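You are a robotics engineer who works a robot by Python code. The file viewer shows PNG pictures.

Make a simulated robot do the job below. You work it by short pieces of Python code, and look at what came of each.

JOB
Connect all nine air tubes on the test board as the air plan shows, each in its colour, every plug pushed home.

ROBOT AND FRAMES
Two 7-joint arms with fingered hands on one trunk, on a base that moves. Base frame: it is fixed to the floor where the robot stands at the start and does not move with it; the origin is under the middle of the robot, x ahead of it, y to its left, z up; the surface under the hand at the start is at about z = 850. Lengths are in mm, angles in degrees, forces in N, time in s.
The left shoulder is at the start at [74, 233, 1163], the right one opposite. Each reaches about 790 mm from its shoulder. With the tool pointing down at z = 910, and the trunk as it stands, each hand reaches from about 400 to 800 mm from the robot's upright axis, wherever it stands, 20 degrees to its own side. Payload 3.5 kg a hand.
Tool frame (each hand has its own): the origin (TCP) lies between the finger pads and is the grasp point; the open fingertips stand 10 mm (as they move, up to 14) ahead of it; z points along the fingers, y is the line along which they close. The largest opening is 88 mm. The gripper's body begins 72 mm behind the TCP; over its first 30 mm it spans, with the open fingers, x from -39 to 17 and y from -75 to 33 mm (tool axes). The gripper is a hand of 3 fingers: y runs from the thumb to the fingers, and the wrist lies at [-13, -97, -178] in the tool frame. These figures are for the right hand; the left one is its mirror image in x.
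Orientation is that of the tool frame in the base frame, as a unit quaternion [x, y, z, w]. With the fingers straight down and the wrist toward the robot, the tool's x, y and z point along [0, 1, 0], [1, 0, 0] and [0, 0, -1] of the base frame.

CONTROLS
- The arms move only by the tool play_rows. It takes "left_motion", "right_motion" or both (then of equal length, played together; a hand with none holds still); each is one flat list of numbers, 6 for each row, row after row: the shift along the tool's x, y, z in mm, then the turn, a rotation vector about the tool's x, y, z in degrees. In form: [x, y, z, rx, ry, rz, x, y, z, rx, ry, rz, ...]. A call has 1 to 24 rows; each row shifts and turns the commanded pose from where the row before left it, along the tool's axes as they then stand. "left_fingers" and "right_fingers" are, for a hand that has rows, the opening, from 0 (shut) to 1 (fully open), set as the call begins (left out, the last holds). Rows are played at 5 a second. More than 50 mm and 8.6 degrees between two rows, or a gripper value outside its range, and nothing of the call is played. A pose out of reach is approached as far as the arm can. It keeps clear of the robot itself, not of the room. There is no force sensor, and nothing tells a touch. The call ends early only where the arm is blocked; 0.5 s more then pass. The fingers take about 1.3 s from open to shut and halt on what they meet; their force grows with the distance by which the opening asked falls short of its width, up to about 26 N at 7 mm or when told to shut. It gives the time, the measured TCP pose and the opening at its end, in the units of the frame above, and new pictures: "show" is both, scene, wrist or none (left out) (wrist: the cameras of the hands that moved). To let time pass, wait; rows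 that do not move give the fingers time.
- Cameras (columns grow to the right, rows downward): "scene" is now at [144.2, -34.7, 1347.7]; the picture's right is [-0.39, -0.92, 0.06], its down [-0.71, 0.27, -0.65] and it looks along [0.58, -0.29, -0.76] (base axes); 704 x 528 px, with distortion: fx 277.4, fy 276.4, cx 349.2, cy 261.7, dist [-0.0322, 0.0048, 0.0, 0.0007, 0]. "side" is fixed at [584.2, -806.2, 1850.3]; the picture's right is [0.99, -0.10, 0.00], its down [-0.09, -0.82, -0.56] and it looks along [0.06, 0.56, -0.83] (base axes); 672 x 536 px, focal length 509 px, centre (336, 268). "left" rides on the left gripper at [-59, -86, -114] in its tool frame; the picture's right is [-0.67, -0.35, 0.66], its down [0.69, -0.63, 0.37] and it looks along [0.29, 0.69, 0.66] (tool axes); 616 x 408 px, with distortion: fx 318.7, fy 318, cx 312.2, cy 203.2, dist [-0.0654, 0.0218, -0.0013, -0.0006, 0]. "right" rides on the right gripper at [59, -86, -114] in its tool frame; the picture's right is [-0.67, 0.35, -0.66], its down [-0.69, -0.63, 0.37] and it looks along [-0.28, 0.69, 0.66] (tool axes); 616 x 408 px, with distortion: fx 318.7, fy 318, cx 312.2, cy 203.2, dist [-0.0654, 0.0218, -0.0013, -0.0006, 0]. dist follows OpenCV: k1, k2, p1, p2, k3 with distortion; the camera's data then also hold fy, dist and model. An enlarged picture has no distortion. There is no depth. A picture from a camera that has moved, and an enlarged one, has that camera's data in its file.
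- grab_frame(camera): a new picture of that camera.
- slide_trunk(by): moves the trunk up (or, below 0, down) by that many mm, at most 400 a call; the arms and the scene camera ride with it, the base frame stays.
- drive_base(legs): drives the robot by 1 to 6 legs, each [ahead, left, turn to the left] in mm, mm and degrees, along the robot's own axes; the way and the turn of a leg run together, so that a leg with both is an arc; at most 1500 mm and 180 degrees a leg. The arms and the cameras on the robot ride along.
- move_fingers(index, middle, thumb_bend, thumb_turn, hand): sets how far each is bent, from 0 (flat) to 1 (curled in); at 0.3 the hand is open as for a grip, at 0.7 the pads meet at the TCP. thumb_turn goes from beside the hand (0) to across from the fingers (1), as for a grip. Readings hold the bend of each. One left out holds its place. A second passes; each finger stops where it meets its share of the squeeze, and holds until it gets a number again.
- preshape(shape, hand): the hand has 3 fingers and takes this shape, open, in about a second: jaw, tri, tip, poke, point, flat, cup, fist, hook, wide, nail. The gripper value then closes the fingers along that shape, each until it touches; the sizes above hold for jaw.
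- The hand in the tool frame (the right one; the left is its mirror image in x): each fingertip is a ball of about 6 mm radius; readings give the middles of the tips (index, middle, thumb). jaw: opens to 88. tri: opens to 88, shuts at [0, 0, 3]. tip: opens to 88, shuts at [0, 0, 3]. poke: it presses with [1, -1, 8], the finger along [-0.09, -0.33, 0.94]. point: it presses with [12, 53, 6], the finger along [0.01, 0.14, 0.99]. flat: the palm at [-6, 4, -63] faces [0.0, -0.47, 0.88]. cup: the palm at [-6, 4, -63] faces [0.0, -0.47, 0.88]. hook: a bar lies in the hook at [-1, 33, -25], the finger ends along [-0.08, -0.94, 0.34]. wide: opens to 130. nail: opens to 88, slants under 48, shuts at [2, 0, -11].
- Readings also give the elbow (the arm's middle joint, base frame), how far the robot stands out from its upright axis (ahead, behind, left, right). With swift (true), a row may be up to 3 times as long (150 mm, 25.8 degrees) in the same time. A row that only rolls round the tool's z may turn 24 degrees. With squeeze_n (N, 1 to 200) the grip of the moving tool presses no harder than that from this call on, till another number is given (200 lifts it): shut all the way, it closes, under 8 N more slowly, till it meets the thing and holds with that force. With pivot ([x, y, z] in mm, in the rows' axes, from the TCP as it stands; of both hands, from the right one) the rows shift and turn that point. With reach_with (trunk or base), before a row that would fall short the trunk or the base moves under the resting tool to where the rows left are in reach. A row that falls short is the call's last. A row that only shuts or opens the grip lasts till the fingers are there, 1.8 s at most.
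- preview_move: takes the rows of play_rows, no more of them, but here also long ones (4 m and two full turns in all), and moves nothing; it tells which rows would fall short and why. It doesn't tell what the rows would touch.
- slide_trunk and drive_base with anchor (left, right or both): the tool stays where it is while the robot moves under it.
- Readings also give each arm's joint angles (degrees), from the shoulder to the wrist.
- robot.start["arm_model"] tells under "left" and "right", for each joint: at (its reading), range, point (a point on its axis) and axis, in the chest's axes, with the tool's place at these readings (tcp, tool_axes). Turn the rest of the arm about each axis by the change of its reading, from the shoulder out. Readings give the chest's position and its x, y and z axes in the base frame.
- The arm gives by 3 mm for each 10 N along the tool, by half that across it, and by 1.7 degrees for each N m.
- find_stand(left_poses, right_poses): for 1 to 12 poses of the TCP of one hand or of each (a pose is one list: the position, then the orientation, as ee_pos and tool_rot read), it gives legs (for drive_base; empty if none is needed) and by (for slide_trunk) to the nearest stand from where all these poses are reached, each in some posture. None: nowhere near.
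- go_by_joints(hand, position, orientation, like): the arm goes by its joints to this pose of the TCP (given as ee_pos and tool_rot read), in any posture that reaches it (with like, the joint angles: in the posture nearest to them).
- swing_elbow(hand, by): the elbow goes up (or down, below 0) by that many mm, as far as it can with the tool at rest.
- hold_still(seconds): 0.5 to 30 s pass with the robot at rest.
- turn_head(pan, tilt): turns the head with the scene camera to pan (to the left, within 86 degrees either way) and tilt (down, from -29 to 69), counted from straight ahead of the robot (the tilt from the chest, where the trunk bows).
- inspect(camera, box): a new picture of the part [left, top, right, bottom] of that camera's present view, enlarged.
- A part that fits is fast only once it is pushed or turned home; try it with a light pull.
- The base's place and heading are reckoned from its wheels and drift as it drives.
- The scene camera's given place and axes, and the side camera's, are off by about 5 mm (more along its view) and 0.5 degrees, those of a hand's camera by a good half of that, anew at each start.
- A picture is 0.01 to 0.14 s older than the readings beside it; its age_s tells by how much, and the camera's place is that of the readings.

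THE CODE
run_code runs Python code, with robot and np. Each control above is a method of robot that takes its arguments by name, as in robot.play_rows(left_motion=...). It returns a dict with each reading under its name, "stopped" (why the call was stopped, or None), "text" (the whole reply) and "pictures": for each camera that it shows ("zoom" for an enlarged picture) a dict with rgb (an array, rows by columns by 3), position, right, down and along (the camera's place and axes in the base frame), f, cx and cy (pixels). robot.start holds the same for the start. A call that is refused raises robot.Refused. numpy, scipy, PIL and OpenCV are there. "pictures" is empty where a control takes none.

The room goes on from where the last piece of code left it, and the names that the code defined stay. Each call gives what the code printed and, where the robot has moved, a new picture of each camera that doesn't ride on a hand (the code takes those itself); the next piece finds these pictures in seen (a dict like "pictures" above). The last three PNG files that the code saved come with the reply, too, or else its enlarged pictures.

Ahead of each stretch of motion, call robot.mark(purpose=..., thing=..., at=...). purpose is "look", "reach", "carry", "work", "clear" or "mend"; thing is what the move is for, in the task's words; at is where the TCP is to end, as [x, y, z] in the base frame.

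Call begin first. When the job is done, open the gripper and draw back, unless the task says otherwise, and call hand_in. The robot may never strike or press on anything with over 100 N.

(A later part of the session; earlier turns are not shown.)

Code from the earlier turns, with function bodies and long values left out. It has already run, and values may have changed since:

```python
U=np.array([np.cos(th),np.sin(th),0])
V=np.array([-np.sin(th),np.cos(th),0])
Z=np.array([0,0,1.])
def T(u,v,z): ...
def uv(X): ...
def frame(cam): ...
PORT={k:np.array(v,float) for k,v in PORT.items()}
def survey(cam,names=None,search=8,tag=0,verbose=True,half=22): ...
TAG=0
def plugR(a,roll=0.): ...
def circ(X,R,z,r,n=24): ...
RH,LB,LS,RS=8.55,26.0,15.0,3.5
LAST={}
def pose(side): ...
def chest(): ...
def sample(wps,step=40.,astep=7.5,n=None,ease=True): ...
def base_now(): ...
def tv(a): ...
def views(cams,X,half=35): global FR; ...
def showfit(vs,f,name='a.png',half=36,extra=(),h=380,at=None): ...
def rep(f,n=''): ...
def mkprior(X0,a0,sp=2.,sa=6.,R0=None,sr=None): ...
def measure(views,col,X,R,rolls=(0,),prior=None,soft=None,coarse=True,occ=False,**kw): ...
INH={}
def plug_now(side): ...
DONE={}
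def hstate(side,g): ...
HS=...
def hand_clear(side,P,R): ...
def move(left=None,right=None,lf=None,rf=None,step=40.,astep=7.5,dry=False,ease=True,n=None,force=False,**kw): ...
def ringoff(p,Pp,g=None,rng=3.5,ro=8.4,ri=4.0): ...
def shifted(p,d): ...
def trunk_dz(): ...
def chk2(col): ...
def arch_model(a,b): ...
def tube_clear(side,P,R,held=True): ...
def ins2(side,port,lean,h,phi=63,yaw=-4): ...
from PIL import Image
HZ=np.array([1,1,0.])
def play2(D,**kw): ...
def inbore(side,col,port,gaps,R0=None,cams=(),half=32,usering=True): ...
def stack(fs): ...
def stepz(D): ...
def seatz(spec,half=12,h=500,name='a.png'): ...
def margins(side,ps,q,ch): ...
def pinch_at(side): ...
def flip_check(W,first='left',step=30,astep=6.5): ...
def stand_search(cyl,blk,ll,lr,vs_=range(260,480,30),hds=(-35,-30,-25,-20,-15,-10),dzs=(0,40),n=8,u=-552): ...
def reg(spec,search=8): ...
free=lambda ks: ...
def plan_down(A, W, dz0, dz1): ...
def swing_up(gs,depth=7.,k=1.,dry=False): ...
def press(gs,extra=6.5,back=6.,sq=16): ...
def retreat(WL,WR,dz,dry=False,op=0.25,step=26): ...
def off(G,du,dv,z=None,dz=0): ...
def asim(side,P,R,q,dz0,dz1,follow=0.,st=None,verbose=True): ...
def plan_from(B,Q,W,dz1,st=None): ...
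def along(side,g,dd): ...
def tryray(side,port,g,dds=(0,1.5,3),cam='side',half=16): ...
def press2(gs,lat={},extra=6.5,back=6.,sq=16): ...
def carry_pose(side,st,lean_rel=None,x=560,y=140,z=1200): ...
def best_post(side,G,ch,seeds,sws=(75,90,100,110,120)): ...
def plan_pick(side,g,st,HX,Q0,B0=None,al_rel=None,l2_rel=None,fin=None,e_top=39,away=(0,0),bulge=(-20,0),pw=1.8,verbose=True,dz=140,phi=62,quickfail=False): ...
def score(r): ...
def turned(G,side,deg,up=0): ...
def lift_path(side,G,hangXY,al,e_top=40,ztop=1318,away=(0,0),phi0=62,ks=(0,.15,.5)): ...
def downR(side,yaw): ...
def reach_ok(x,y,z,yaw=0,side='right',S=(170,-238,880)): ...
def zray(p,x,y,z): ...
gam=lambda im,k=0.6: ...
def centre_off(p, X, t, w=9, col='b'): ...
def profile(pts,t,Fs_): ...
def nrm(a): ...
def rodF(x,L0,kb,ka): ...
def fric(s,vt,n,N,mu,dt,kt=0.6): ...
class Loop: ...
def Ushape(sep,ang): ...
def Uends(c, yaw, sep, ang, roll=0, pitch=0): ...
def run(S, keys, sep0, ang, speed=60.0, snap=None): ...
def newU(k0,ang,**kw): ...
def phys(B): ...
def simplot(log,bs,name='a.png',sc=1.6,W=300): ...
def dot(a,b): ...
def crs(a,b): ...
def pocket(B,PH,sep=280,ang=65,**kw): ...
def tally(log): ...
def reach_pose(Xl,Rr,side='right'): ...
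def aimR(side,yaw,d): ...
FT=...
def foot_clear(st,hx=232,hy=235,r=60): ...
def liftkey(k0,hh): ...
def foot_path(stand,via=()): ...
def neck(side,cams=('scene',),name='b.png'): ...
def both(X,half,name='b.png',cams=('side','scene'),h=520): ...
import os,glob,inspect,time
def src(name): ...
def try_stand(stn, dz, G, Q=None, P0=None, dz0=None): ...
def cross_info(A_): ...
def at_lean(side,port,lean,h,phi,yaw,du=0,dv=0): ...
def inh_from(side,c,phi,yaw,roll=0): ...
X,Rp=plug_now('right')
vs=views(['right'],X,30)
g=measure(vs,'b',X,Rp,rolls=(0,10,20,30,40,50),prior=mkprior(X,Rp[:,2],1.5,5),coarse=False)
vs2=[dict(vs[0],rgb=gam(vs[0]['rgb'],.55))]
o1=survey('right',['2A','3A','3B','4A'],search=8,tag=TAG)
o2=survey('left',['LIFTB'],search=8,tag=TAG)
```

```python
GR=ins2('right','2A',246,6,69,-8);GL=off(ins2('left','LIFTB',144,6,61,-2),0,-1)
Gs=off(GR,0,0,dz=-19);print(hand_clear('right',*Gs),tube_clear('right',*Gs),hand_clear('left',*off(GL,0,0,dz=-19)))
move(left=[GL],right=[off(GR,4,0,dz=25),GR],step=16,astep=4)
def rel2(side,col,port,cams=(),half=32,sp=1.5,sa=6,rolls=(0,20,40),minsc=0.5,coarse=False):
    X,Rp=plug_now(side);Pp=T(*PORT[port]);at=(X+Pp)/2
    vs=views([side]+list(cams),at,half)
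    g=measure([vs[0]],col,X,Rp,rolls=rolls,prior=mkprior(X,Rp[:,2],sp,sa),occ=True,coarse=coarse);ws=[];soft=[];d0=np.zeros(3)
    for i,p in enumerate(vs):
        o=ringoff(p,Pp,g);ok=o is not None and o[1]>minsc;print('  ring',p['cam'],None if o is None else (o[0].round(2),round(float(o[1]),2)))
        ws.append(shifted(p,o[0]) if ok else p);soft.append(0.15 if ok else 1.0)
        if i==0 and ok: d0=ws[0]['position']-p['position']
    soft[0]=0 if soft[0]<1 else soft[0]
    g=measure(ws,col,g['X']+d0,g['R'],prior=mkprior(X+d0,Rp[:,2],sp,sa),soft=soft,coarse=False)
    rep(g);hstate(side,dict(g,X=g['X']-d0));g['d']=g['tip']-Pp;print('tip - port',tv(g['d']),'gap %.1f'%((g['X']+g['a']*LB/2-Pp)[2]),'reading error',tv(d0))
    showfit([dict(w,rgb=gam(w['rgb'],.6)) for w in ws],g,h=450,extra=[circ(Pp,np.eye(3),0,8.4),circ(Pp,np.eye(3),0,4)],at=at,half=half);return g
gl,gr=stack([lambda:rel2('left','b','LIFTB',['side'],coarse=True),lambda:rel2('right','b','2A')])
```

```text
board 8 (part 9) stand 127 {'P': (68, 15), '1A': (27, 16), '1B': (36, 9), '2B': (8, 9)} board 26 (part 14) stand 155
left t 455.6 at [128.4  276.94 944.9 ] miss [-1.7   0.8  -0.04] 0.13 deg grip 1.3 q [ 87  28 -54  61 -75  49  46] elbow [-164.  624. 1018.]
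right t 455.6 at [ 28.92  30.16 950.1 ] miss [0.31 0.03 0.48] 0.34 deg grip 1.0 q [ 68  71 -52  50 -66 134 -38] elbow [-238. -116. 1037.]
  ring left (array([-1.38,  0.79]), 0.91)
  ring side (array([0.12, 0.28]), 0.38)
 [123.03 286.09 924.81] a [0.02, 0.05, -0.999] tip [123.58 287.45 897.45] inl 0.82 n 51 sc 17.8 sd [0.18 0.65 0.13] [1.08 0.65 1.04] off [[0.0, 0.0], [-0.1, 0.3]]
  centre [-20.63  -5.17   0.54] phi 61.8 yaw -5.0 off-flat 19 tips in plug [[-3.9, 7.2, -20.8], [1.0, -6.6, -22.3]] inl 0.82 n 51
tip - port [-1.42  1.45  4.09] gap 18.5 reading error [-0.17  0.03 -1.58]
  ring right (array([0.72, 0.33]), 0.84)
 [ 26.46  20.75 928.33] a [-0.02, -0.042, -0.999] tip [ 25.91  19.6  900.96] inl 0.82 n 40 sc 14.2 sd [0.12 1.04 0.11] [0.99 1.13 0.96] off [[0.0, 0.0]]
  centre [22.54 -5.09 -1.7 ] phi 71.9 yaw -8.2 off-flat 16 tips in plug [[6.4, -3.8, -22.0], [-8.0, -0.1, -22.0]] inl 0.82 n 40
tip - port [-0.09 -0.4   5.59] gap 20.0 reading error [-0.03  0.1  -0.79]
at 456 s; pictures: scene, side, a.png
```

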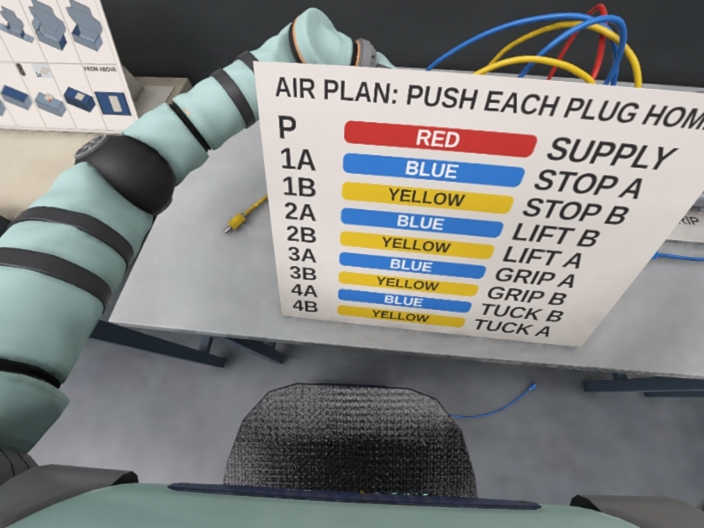

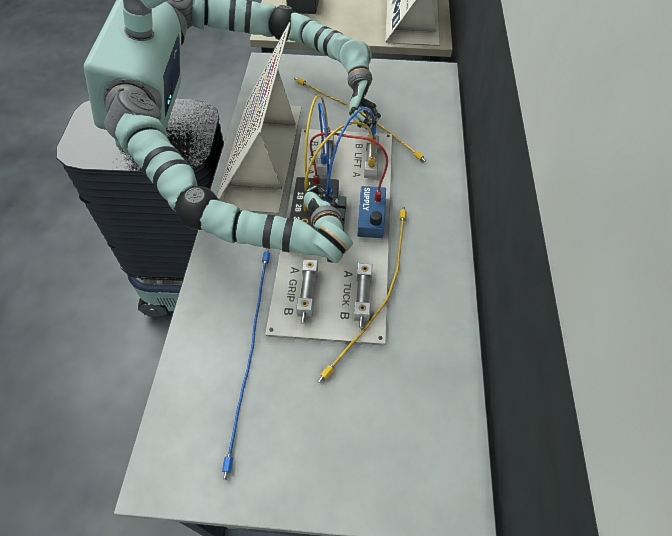

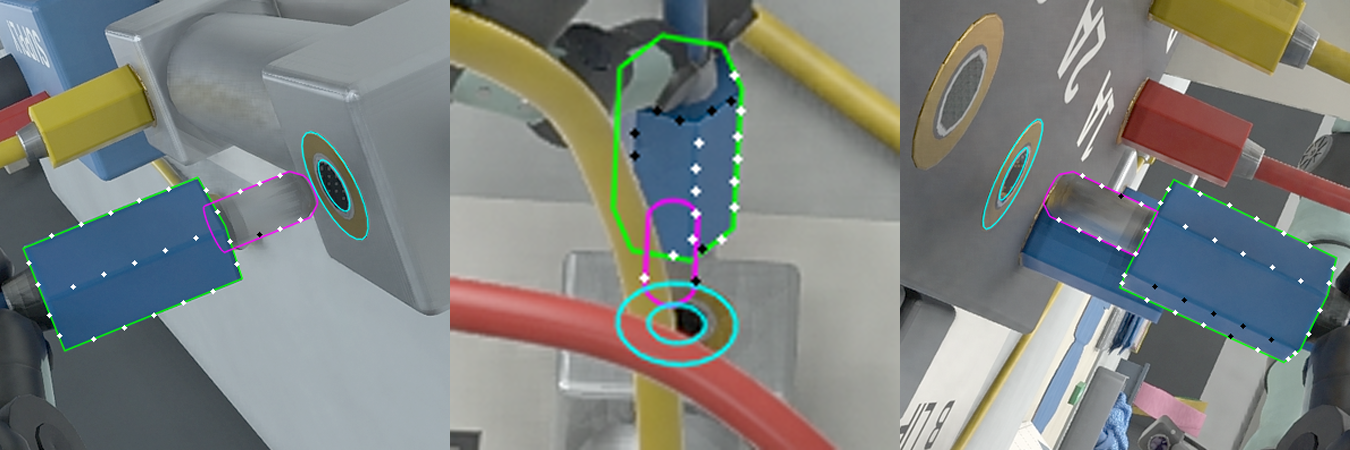

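```python
robot.mark(purpose='work',thing='blue tube: plugs into 2A and LIFT B',at=off(GL,0,0,dz=-19)[0].tolist())
play2({'left':[-gl['d']+Z*2.0],'right':[-gr['d']+Z*2.0]})
gl,gr=stack([lambda:rel2('left','b','LIFTB',['side']),lambda:rel2('right','b','2A')])
```

```text
t 456.2 left asked [ 1.4 -1.4 -2.1] went [ 2.5 -2.4 -2.9] [[-3.2, 4.8, -9.3], [-1.4, -9.6, -11.9]]
t 456.2 right asked [ 0.1  0.4 -3.6] went [-1.1 -0.2 -4.7] [[3.4, 5.2, -9.9], [1.5, -9.5, -11.0]]
  ring left (array([-0.95,  0.77]), 0.91)
  ring side (array([-1.61,  3.  ]), 0.41)
 [125.28 283.83 922.33] a [0.02, 0.048, -0.999] tip [125.84 285.14 894.96] inl 0.81 n 53 sc 17.5 sd [0.18 0.64 0.13] [1.07 0.64 1.04] off [[0.0, 0.0], [-0.4, -0.7]]
  centre [-20.69  -5.24   0.39] phi 61.8 yaw -4.9 off-flat 20 tips in plug [[-3.8, 7.4, -20.8], [1.1, -6.4, -22.3]] inl 0.81 n 53
tip - port [ 0.84 -0.86  1.6 ] gap 16.0 reading error [-0.32 -0.01 -1.18]
  ring right (array([ 0.78, -1.61]), 0.89)
 [ 27.07  20.75 924.37] a [-0.023, -0.046, -0.999] tip [ 26.45  19.49 897.01] inl 0.82 n 40 sc 14.5 sd [0.12 1.04 0.11] [1.   1.14 0.93] off [[0.0, 0.0]]
  centre [22.62 -5.19 -1.9 ] phi 72.1 yaw -8.3 off-flat 16 tips in plug [[6.5, -3.6, -22.0], [-7.9, -0.0, -22.0]] inl 0.82 n 40
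tip - port [ 0.45 -0.51  1.64] gap 16.0 reading error [ 1.71  0.52 -0.04]
at 456 s; pictures: scene, side, a.png
```

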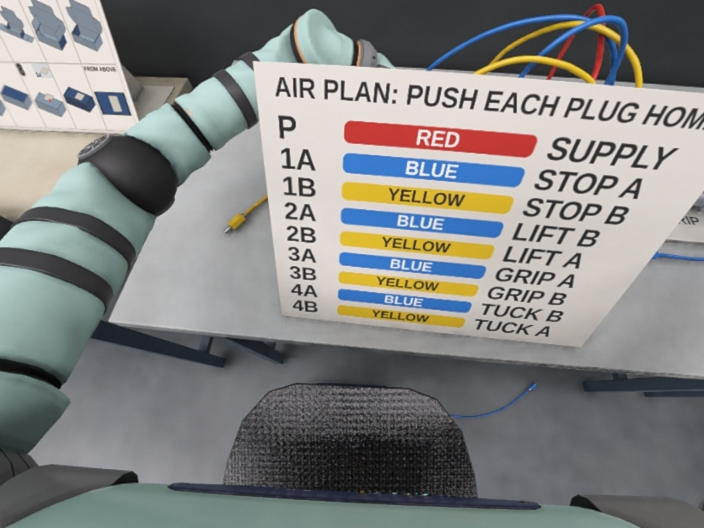

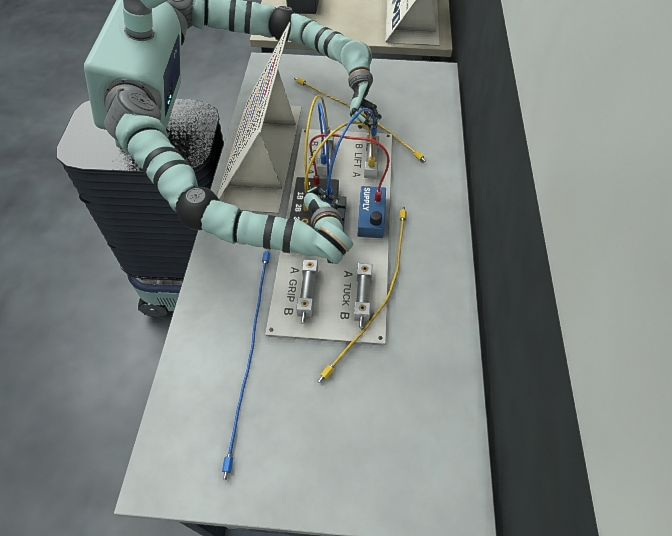

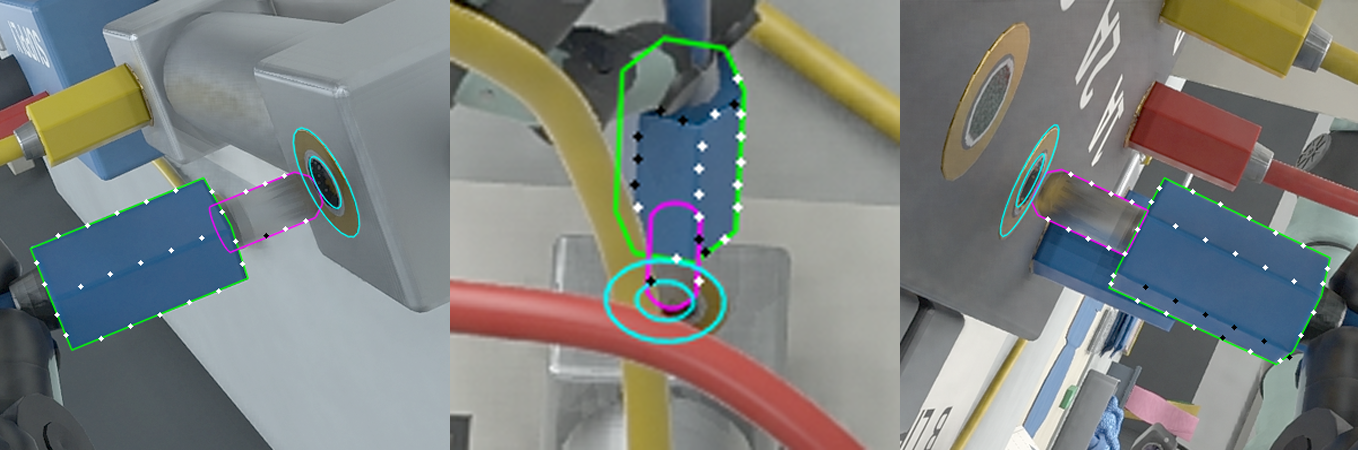

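```python
play2({'left':[-gl['d']*HZ*0.7,-Z*2.2,-Z*2.3],'right':[-gr['d']*HZ*0.6,-Z*2.2,-Z*2.3]})
gl,gr=stack([lambda:rel2('left','b','LIFTB',[]),lambda:rel2('right','b','2A')])
```

```text
t 457.1 left asked [-0.6  0.6 -4.5] went [-0.2  0.3 -4.9] [[-3.2, 4.8, -9.3], [-1.4, -9.6, -11.9]]
t 457.1 right asked [-0.3  0.3 -4.5] went [-0.3  1.7 -5.6] [[3.4, 5.2, -9.9], [1.5, -9.5, -11.0]]
  ring left (array([-0.62,  0.66]), 0.95)
 [125.07 283.76 917.85] a [0.017, 0.052, -0.998] tip [125.54 285.19 890.49] inl 0.90 n 29 sc 14.8 sd [0.26 1.05 0.25] [0.32 2.63 1.2 ] off [[0.0, 0.0]]
  centre [-20.52  -5.01   0.57] phi 62.1 yaw -5.1 off-flat 21 tips in plug [[3.9, 7.0, -20.7], [-5.3, -4.4, -22.2]] inl 0.90 n 29
tip - port [ 0.54 -0.81 -2.87] gap 11.5 reading error [-0.35 -0.03 -0.83]
  ring right (array([-0.78, -1.55]), 0.87)
 [ 26.47  21.54 920.22] a [-0.005, -0.074, -0.997] tip [ 26.34  19.5  892.9 ] inl 0.80 n 40 sc 16.2 sd [0.12 0.89 0.07] [0.74 0.91 0.81] off [[0.0, 0.0]]
  centre [22.61 -5.66 -2.27] phi 73.1 yaw -9.9 off-flat 15 tips in plug [[6.3, -3.7, -22.2], [-8.0, 0.1, -21.7]] inl 0.80 n 40
tip - port [ 0.34 -0.5  -2.47] gap 11.9 reading error [1.09 0.14 1.34]
at 457 s; pictures: scene, side, a.png
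```

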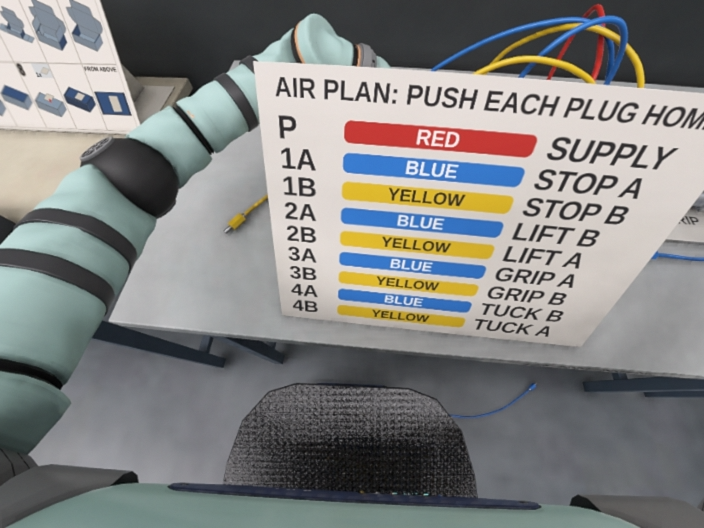

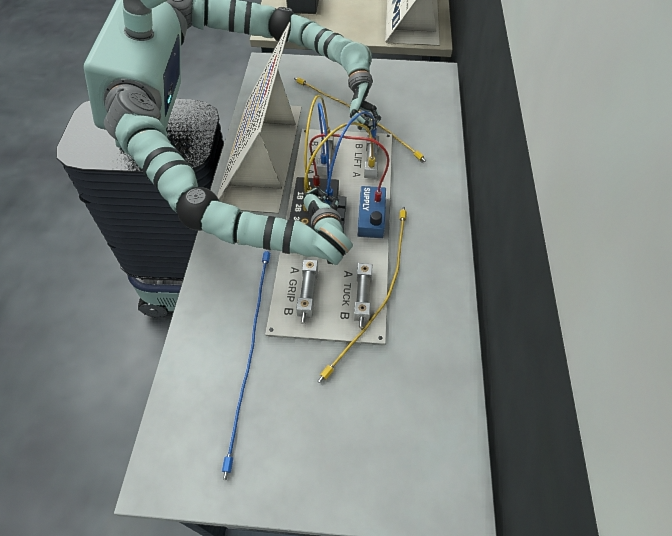

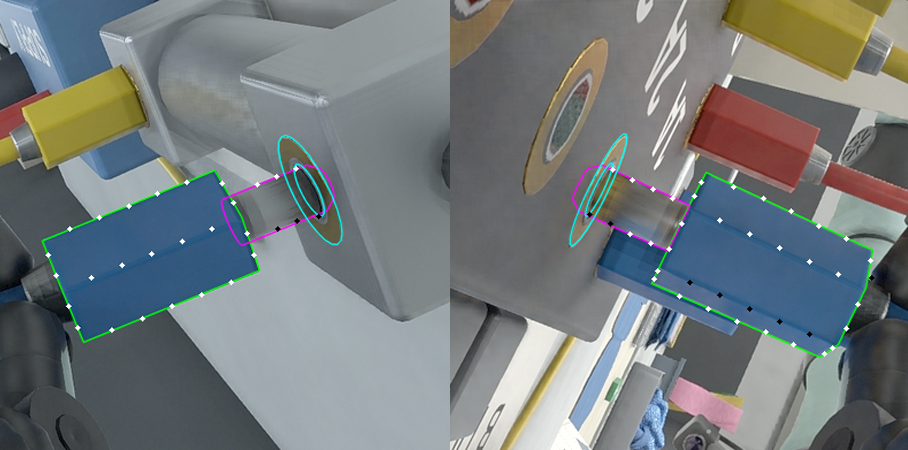

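```python
swing_up({'left':gl,'right':gr},k=0.8,dry=True)
```

```text
left turn 2.5 pushed home: board 20 (part 14) stand 156
sim left rows 4 stand 73 table 48 board 20 lim 48 body 212 err 0.1 dq 2 (part 14) q [ 84.  25. -52.  57. -73.  50.  39.] sw 70
right turn 3.4 pushed home: board 0 (part 9) stand 126
sim right rows 4 stand 78 table 17 board 0 lim 26 body 293 err 0.2 dq 3 (part 9) q [ 67.  67. -54.  45. -68. 138. -47.] sw 83
at 457 s; pictures: none, as the robot has not moved
```

```python
swing_up({'left':gl,'right':gr},k=0.8)
gl,gr=stack([lambda:inbore('left','b','LIFTB',(7,5.5,8.5)),lambda:inbore('right','b','2A',(7,5.5,8.5))])
```

```text
left turn 2.5 pushed home: board 20 (part 14) stand 156
sim left rows 4 stand 73 table 48 board 20 lim 48 body 212 err 0.1 dq 2 (part 14) q [ 84.  25. -52.  57. -73.  50.  39.] sw 70
right turn 3.4 pushed home: board 0 (part 9) stand 126
sim right rows 4 stand 78 table 17 board 0 lim 26 body 293 err 0.2 dq 3 (part 9) q [ 67.  67. -54.  45. -68. 138. -47.] sw 83
left LIFTB gap 9.2 a [0.024, 0.058, -0.998] soft [0.15]  centre [-21.31  -4.95   1.87] phi 62.5 yaw -7.9 off-flat 23 tips in plug [[6.8, 1.4, -22.4], [-7.9, 3.2, -23.1]] inl 0.93 n 27
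right 2A gap 9.5 a [0.016, 0.021, -1.0] soft [0.8]  centre [21.5  -6.2  -1.24] phi 70.7 yaw -10.0 off-flat 15 tips in plug [[6.8, -4.7, -20.5], [-8.3, -0.7, -21.3]] inl 0.77 n 39
at 458 s; pictures: scene, side, a.png
```

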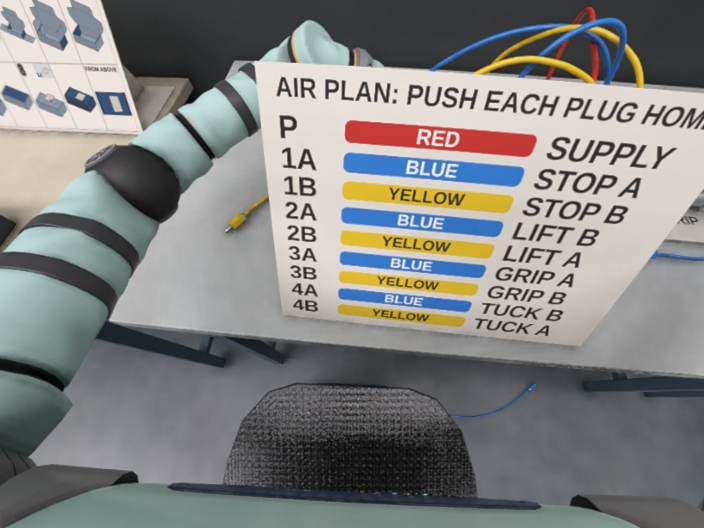

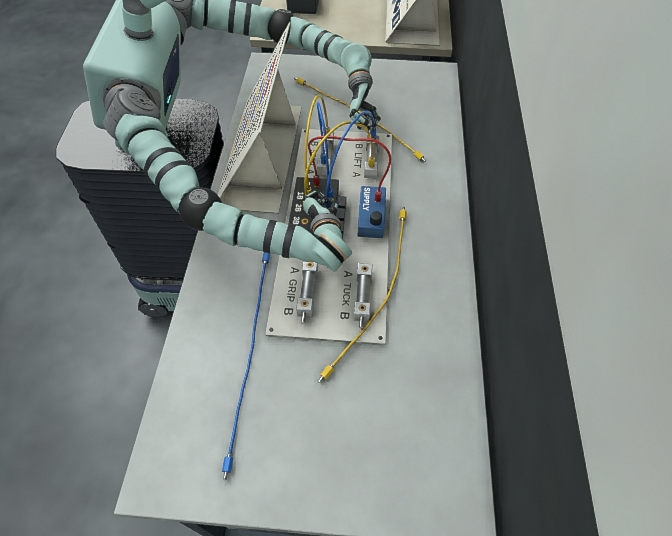

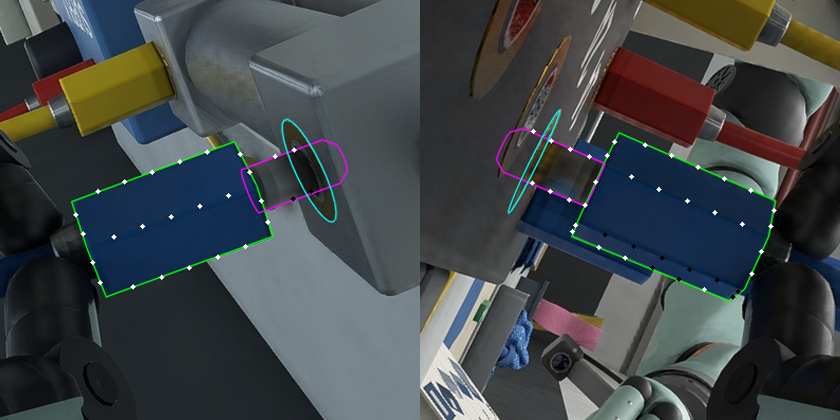

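```python
press2({'left':gl,'right':gr},lat={'left':(gl['a']*HZ)*22,'right':(gr['a']*HZ)*15})
seatz([('left','LIFTB'),('right','2A'),('side','LIFTB'),('left','2A')],half=16,h=420)
```

```text
t 460.0 left asked [ 0.5  1.3 -9.7] went [  0.9   1.4 -10.5] [[-3.2, 4.8, -9.3], [-0.7, -10.1, -12.3]]
t 460.0 right asked [  0.2   0.3 -10. ] went [  1.    1.6 -12.6] [[3.6, 5.2, -10.2], [0.5, -10.8, -11.9]]
at 460 s; pictures: scene, side, a.png
```

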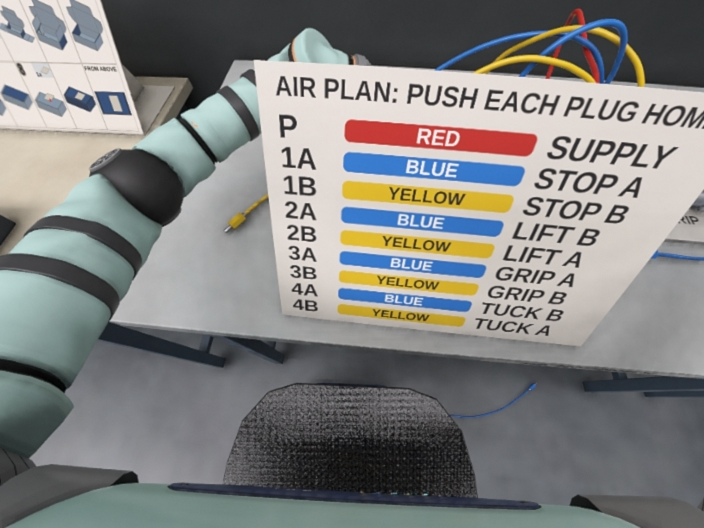

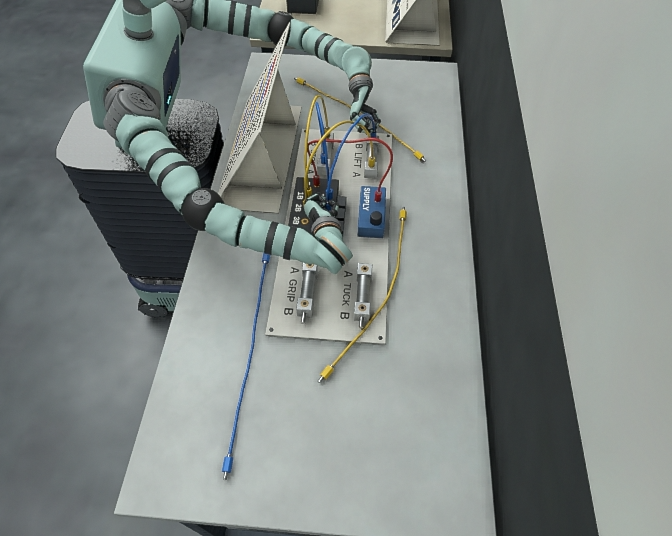

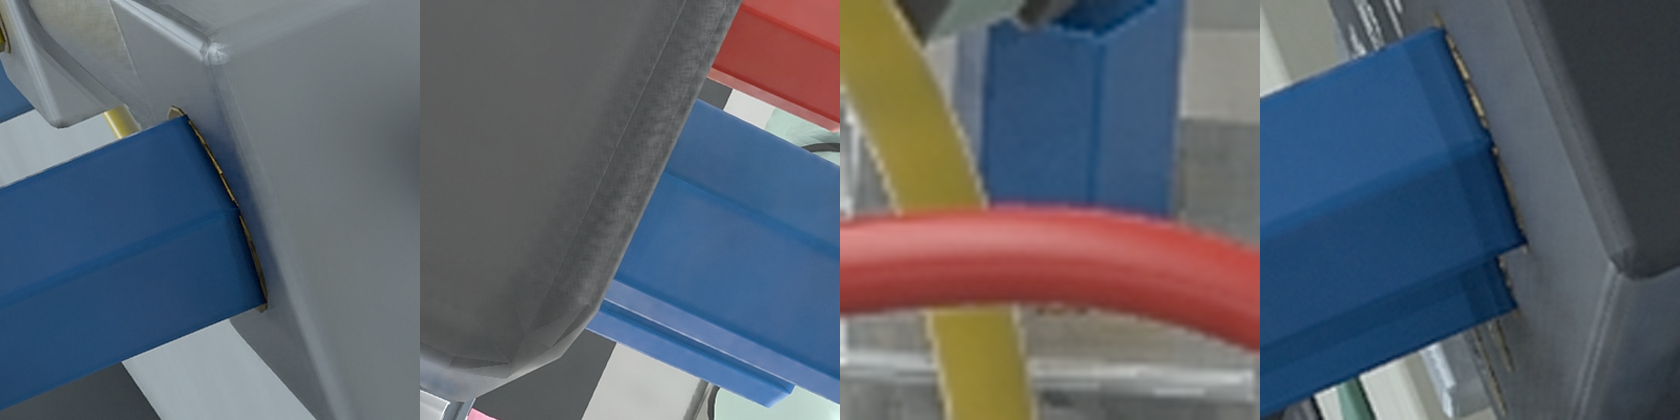

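```python
seatz([('left','LIFTB'),('left','2A')],half=12,h=420,name='b.png')
stepz({'left':3.0,'right':3.5})
seatz([('left','LIFTB'),('left','2A')],half=12,h=420)
print(uv(pose('left')[0]),uv(pose('right')[0]),LAST['left_fingertips'],LAST['right_fingertips'])
```

```text
[131.22 278.98 925.1 ] [ 29.53  27.52 929.5 ] [[-3.5, 4.4, -9.7], [7.1, -1.9, -48.4], [-0.7, -10.1, -12.3]] [[4.9, 3.4, -9.8], [-6.4, -2.5, -49.9], [0.5, -10.8, -11.9]]
at 461 s; pictures: scene, side, b.png, a.png
```

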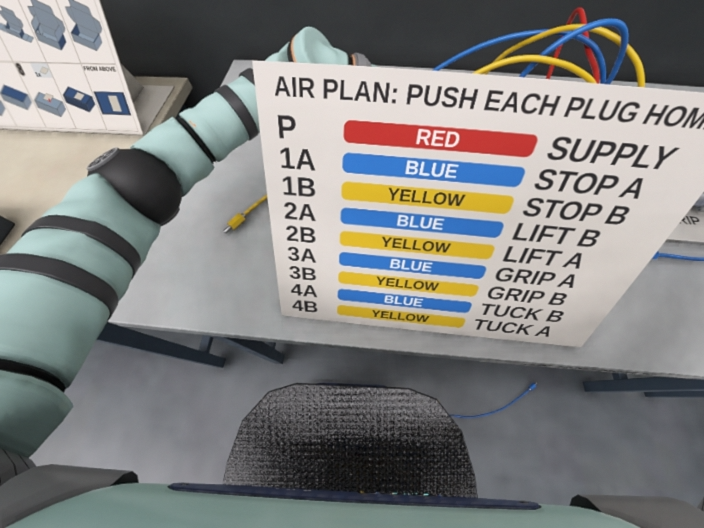

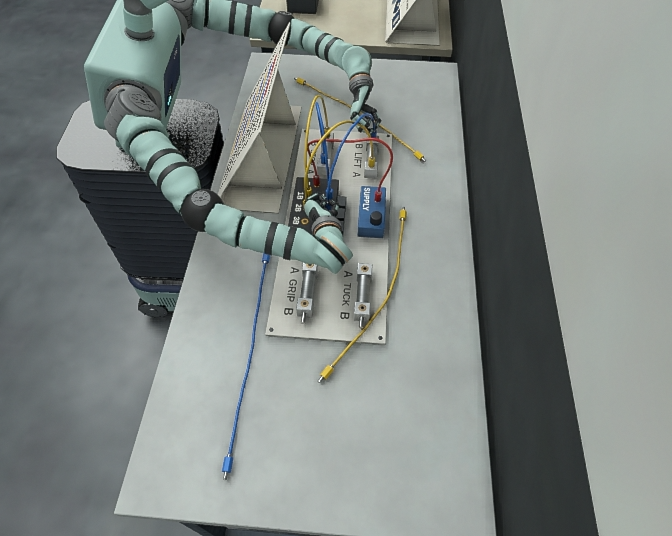

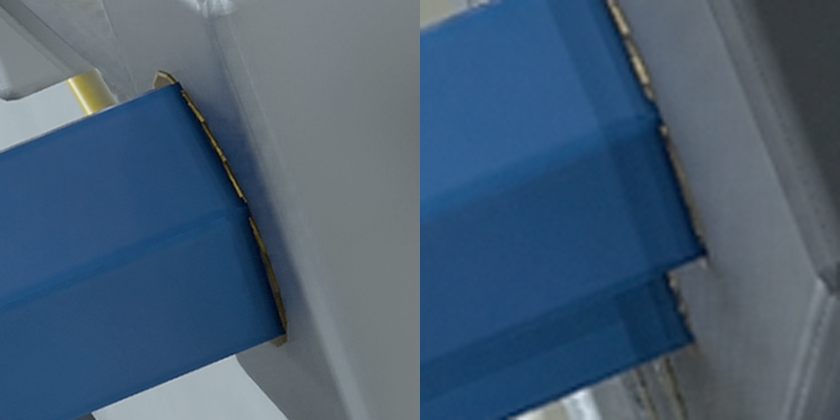

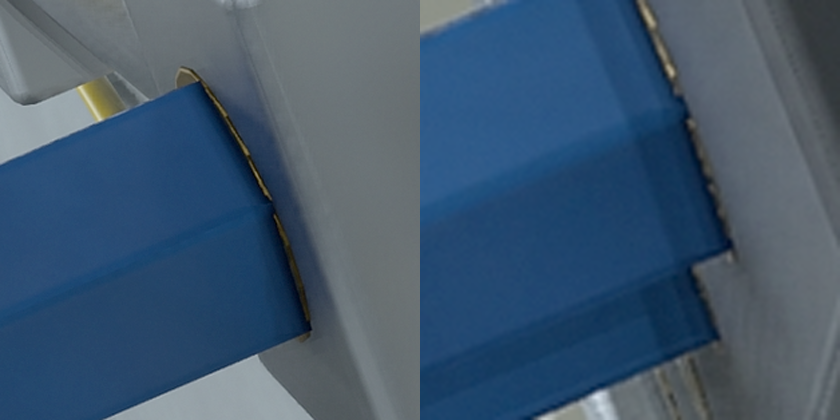

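```python
print(DONE)
DONE['2A']='b';DONE['LIFTB']='b';arch_model('2A','LIFTB')
def backp(side,d,up=0,du=0,dv=0):
    P,R=pose(side);w=R[:,2]*HZ;w/=np.linalg.norm(w);return (P-w*d+Z*up+U*du+V*dv,R)
st=base_now()
WL=[backp('left',30,6),backp('left',70,60),backp('left',90,170,0,30),carry_pose('left',st,x=540,y=150,z=1190)]
WR=[backp('right',25,12),backp('right',50,60),(backp('right',60,150,0,0)[0],turned(pose('right'),'right',-10)[1]),carry_pose('right',st,x=545,y=280,z=1190)]
retreat(WL,WR,0,dry=True)
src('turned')
print([uv(w[0]).round() for w in WL],[uv(w[0]).round() for w in WR])
```

```text
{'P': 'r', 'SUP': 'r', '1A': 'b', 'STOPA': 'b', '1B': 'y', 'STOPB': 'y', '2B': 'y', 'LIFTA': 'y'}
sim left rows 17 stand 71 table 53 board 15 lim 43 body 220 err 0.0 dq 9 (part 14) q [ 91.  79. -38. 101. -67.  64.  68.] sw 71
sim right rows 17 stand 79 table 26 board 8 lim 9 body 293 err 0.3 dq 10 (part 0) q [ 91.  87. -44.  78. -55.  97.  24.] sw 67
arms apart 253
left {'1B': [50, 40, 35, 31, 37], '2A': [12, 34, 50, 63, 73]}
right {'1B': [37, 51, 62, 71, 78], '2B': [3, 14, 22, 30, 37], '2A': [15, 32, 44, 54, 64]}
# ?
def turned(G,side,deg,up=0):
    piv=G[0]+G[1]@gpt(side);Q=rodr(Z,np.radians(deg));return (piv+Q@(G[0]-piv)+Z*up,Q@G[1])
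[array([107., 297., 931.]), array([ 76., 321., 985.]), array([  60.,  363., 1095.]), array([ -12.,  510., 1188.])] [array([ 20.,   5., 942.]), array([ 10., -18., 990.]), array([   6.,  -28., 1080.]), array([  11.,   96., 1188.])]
at 461 s; pictures: none, as the robot has not moved
```

```python
P_,R_=pose('right')
WR=[backp('right',24,14),(backp('right',42,60,4,0)[0],turned((P_,R_),'right',-6)[1]),(backp('right',50,150,6,4)[0],turned((P_,R_),'right',-15)[1]),carry_pose('right',st,x=545,y=200,z=1190)]
retreat(WL,WR,0,dry=True)
print([uv(w[0]).round() for w in WR])
```

```text
sim left rows 17 stand 71 table 53 board 15 lim 43 body 220 err 0.0 dq 9 (part 14) q [ 91.  79. -38. 101. -67.  64.  68.] sw 71
sim right rows 17 stand 80 table 27 board 11 lim 17 body 294 err 0.3 dq 10 (part 0) q [ 93.  81. -44.  88. -55.  82.  39.] sw 69
arms apart 254
left {'1B': [50, 40, 35, 31, 37], '2A': [12, 34, 50, 63, 73]}
right {'1B': [38, 52, 61, 66, 73], '2B': [4, 15, 21, 25, 30], '2A': [17, 33, 43, 52, 62]}
[array([ 20.,   5., 944.]), array([ 17., -11., 990.]), array([  16.,  -14., 1080.]), array([   7.,  176., 1188.])]
at 461 s; pictures: none, as the robot has not moved
```

```python
robot.mark(purpose='clear',thing='blue tube (2A - LIFT B)',at=WL[-1][0].tolist())
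retreat(WL,WR,0)
for s_ in ('left','right'): asim(s_,*pose(s_),np.array(LAST[s_+'_joint angles'],float),trunk_dz(),110)
seatz([('side','2A'),('side','LIFTB'),('side','1A'),('side','2B'),('side','SUP')],half=16,h=330)
```

```text
sim left rows 17 stand 71 table 53 board 15 lim 43 body 220 err 0.0 dq 9 (part 14) q [ 91.  79. -38. 101. -67.  64.  68.] sw 71
sim right rows 17 stand 80 table 27 board 11 lim 17 body 294 err 0.3 dq 10 (part 0) q [ 93.  81. -44.  88. -55.  82.  39.] sw 69
arms apart 254
left {'1B': [50, 40, 35, 31, 37], '2A': [12, 34, 50, 63, 73]}
right {'1B': [38, 52, 61, 66, 73], '2B': [4, 15, 21, 25, 30], '2A': [17, 33, 43, 52, 62]}
left t 466.5 at [ -12.84  510.32 1188.2 ] miss [-0.8   0.64  0.66] 0.20 deg grip 23.4 q [ 90  79 -37 101 -69  66  69] elbow [-294.  827. 1135.]
right t 466.5 at [   5.88  176.97 1187.5 ] miss [-1.17  1.6  -0.04] 0.38 deg grip 23.0 q [ 93  82 -44  89 -54  81  39] elbow [-258. -126. 1143.]
asim left stand 99 err 0.0 lim 43 body 283 [ 59.  65. -45.  96. -67.  51.  49.]
asim right stand 88 err 0.0 lim 56 body 294 [ 64.  67. -53.  81. -53.  71.  17.]
at 467 s; pictures: scene, side, a.png
```

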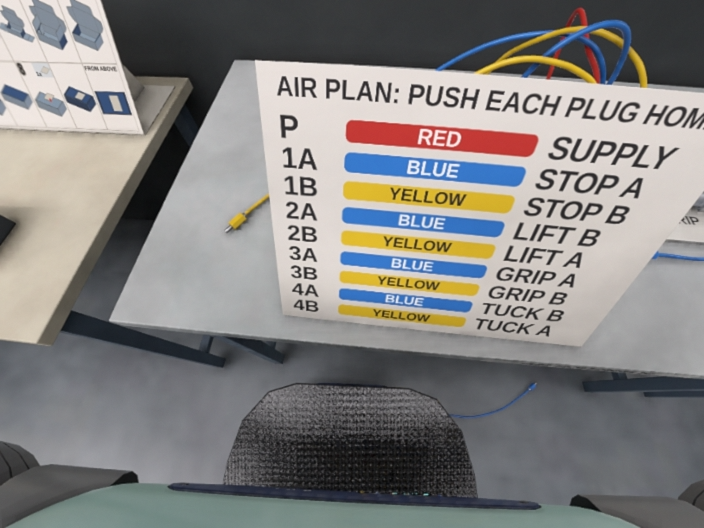

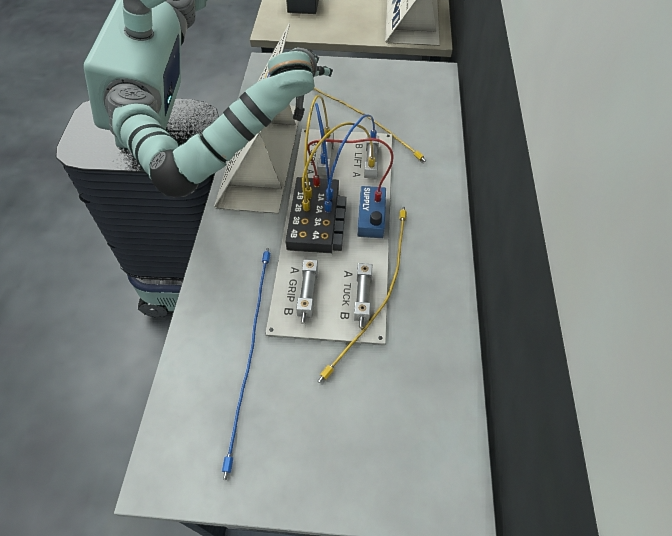

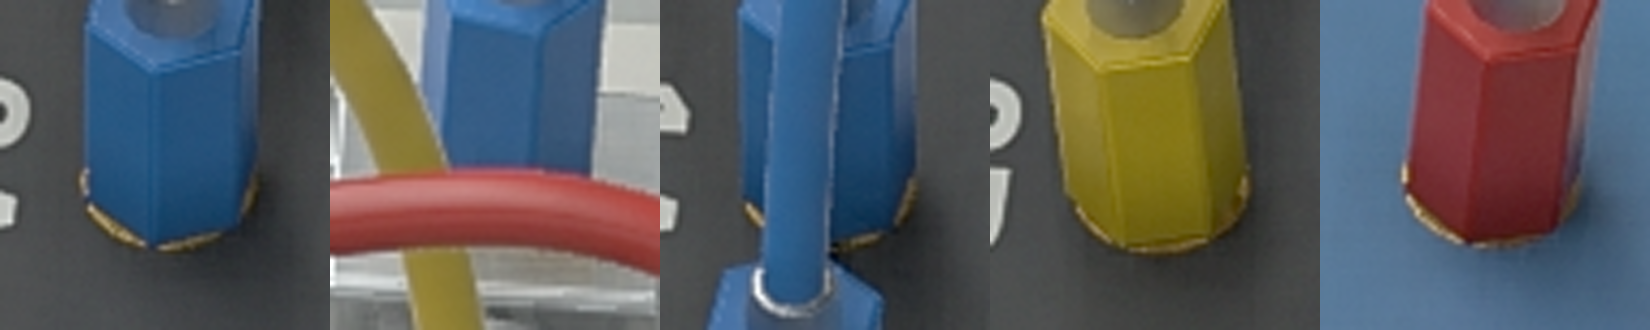

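```python
s_=open('lib_sim.py').read();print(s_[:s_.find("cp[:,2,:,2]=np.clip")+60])
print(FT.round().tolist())
print(os.cpu_count())
import importlib
for m_ in ('mujoco','numba','torch','jax','pybullet'):
    print(m_, importlib.util.find_spec(m_) is not None)
```

```text
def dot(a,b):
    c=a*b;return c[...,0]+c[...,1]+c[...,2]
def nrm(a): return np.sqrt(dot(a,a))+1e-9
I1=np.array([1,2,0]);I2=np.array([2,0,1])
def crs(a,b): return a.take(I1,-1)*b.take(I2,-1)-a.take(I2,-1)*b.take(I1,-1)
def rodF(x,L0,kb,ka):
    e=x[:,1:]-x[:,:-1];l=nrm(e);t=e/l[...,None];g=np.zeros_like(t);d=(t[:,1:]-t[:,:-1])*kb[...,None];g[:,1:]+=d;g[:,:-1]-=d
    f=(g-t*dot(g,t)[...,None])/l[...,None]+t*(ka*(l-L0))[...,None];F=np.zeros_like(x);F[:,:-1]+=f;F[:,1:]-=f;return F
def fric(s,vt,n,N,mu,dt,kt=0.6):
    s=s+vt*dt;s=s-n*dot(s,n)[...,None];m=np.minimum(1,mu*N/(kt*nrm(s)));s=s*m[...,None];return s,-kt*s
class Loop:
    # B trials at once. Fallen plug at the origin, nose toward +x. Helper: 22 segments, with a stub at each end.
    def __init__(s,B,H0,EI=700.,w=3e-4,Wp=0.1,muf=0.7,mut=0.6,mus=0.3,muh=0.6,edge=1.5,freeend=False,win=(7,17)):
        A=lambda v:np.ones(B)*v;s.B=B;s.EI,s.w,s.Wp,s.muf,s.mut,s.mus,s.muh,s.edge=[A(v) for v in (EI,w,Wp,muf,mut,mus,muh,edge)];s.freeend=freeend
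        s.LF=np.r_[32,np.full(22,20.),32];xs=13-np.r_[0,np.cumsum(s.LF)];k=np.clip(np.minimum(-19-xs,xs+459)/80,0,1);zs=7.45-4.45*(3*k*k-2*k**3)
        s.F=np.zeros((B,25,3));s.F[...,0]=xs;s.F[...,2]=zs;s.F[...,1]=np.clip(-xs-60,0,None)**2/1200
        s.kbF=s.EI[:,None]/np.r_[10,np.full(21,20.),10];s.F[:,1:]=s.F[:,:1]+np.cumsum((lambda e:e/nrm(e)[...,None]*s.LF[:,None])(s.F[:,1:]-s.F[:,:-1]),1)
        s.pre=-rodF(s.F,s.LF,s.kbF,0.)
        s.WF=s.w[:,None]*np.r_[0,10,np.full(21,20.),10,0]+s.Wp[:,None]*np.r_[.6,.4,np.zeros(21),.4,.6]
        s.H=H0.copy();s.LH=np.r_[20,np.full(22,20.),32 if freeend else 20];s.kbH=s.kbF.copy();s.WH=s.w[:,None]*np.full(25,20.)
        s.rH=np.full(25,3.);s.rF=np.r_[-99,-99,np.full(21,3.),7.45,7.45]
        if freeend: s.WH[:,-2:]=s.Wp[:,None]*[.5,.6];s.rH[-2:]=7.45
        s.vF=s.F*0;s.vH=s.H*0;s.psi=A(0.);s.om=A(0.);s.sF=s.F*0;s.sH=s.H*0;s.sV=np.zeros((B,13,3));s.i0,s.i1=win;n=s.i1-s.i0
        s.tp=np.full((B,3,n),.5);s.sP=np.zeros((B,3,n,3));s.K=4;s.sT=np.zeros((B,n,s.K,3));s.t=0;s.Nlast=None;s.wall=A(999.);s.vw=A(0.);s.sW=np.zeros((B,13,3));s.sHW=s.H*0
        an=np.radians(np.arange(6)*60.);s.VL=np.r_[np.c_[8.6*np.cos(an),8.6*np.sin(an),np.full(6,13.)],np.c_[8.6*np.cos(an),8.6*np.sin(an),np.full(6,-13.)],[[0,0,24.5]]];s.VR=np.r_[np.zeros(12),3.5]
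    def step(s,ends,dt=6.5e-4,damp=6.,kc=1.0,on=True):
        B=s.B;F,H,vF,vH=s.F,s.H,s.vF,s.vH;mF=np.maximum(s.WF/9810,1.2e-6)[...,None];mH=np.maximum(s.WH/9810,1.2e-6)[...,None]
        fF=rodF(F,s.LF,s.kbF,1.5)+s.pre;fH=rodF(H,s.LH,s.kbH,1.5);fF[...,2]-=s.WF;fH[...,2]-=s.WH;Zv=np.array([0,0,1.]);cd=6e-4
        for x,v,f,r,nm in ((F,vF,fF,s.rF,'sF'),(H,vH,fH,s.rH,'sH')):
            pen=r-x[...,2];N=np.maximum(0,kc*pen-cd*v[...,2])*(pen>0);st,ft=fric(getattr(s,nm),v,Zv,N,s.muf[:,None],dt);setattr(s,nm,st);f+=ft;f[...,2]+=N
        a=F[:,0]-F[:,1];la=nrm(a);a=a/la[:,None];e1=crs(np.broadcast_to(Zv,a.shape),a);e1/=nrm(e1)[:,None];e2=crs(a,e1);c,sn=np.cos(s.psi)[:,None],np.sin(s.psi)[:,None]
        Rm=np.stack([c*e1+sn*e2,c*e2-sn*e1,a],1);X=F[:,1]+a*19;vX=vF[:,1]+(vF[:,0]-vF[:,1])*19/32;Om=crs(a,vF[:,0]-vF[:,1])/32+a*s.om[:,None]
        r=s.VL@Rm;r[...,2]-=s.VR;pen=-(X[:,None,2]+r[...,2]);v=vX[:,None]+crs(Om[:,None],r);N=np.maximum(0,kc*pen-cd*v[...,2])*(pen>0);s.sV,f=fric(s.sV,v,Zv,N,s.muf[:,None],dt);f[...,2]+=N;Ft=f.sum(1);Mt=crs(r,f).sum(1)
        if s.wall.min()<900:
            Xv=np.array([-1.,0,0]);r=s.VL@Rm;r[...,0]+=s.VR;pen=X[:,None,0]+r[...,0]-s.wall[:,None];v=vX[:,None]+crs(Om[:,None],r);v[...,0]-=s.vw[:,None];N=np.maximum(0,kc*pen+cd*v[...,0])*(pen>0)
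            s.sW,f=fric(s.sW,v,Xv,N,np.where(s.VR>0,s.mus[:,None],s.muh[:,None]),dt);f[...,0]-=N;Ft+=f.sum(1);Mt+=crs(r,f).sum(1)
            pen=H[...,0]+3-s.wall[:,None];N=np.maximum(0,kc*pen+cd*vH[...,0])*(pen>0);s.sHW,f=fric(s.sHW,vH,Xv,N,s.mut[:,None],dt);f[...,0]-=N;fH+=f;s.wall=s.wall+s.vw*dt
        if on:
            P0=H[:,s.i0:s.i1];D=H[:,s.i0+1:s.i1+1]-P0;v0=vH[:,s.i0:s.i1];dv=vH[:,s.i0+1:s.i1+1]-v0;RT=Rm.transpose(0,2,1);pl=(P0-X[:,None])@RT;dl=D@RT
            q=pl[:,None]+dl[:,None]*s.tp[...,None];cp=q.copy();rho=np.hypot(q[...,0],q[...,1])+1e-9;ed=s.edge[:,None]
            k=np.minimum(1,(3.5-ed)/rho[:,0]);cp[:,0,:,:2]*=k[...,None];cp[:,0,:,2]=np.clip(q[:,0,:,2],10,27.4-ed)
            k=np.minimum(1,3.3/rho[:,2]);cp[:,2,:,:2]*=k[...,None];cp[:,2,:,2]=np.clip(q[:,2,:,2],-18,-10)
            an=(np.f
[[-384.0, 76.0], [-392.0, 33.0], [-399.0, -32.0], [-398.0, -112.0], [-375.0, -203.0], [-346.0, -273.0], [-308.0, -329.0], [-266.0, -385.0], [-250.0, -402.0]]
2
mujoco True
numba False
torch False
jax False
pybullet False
at 467 s; pictures: none, as the robot has not moved
```

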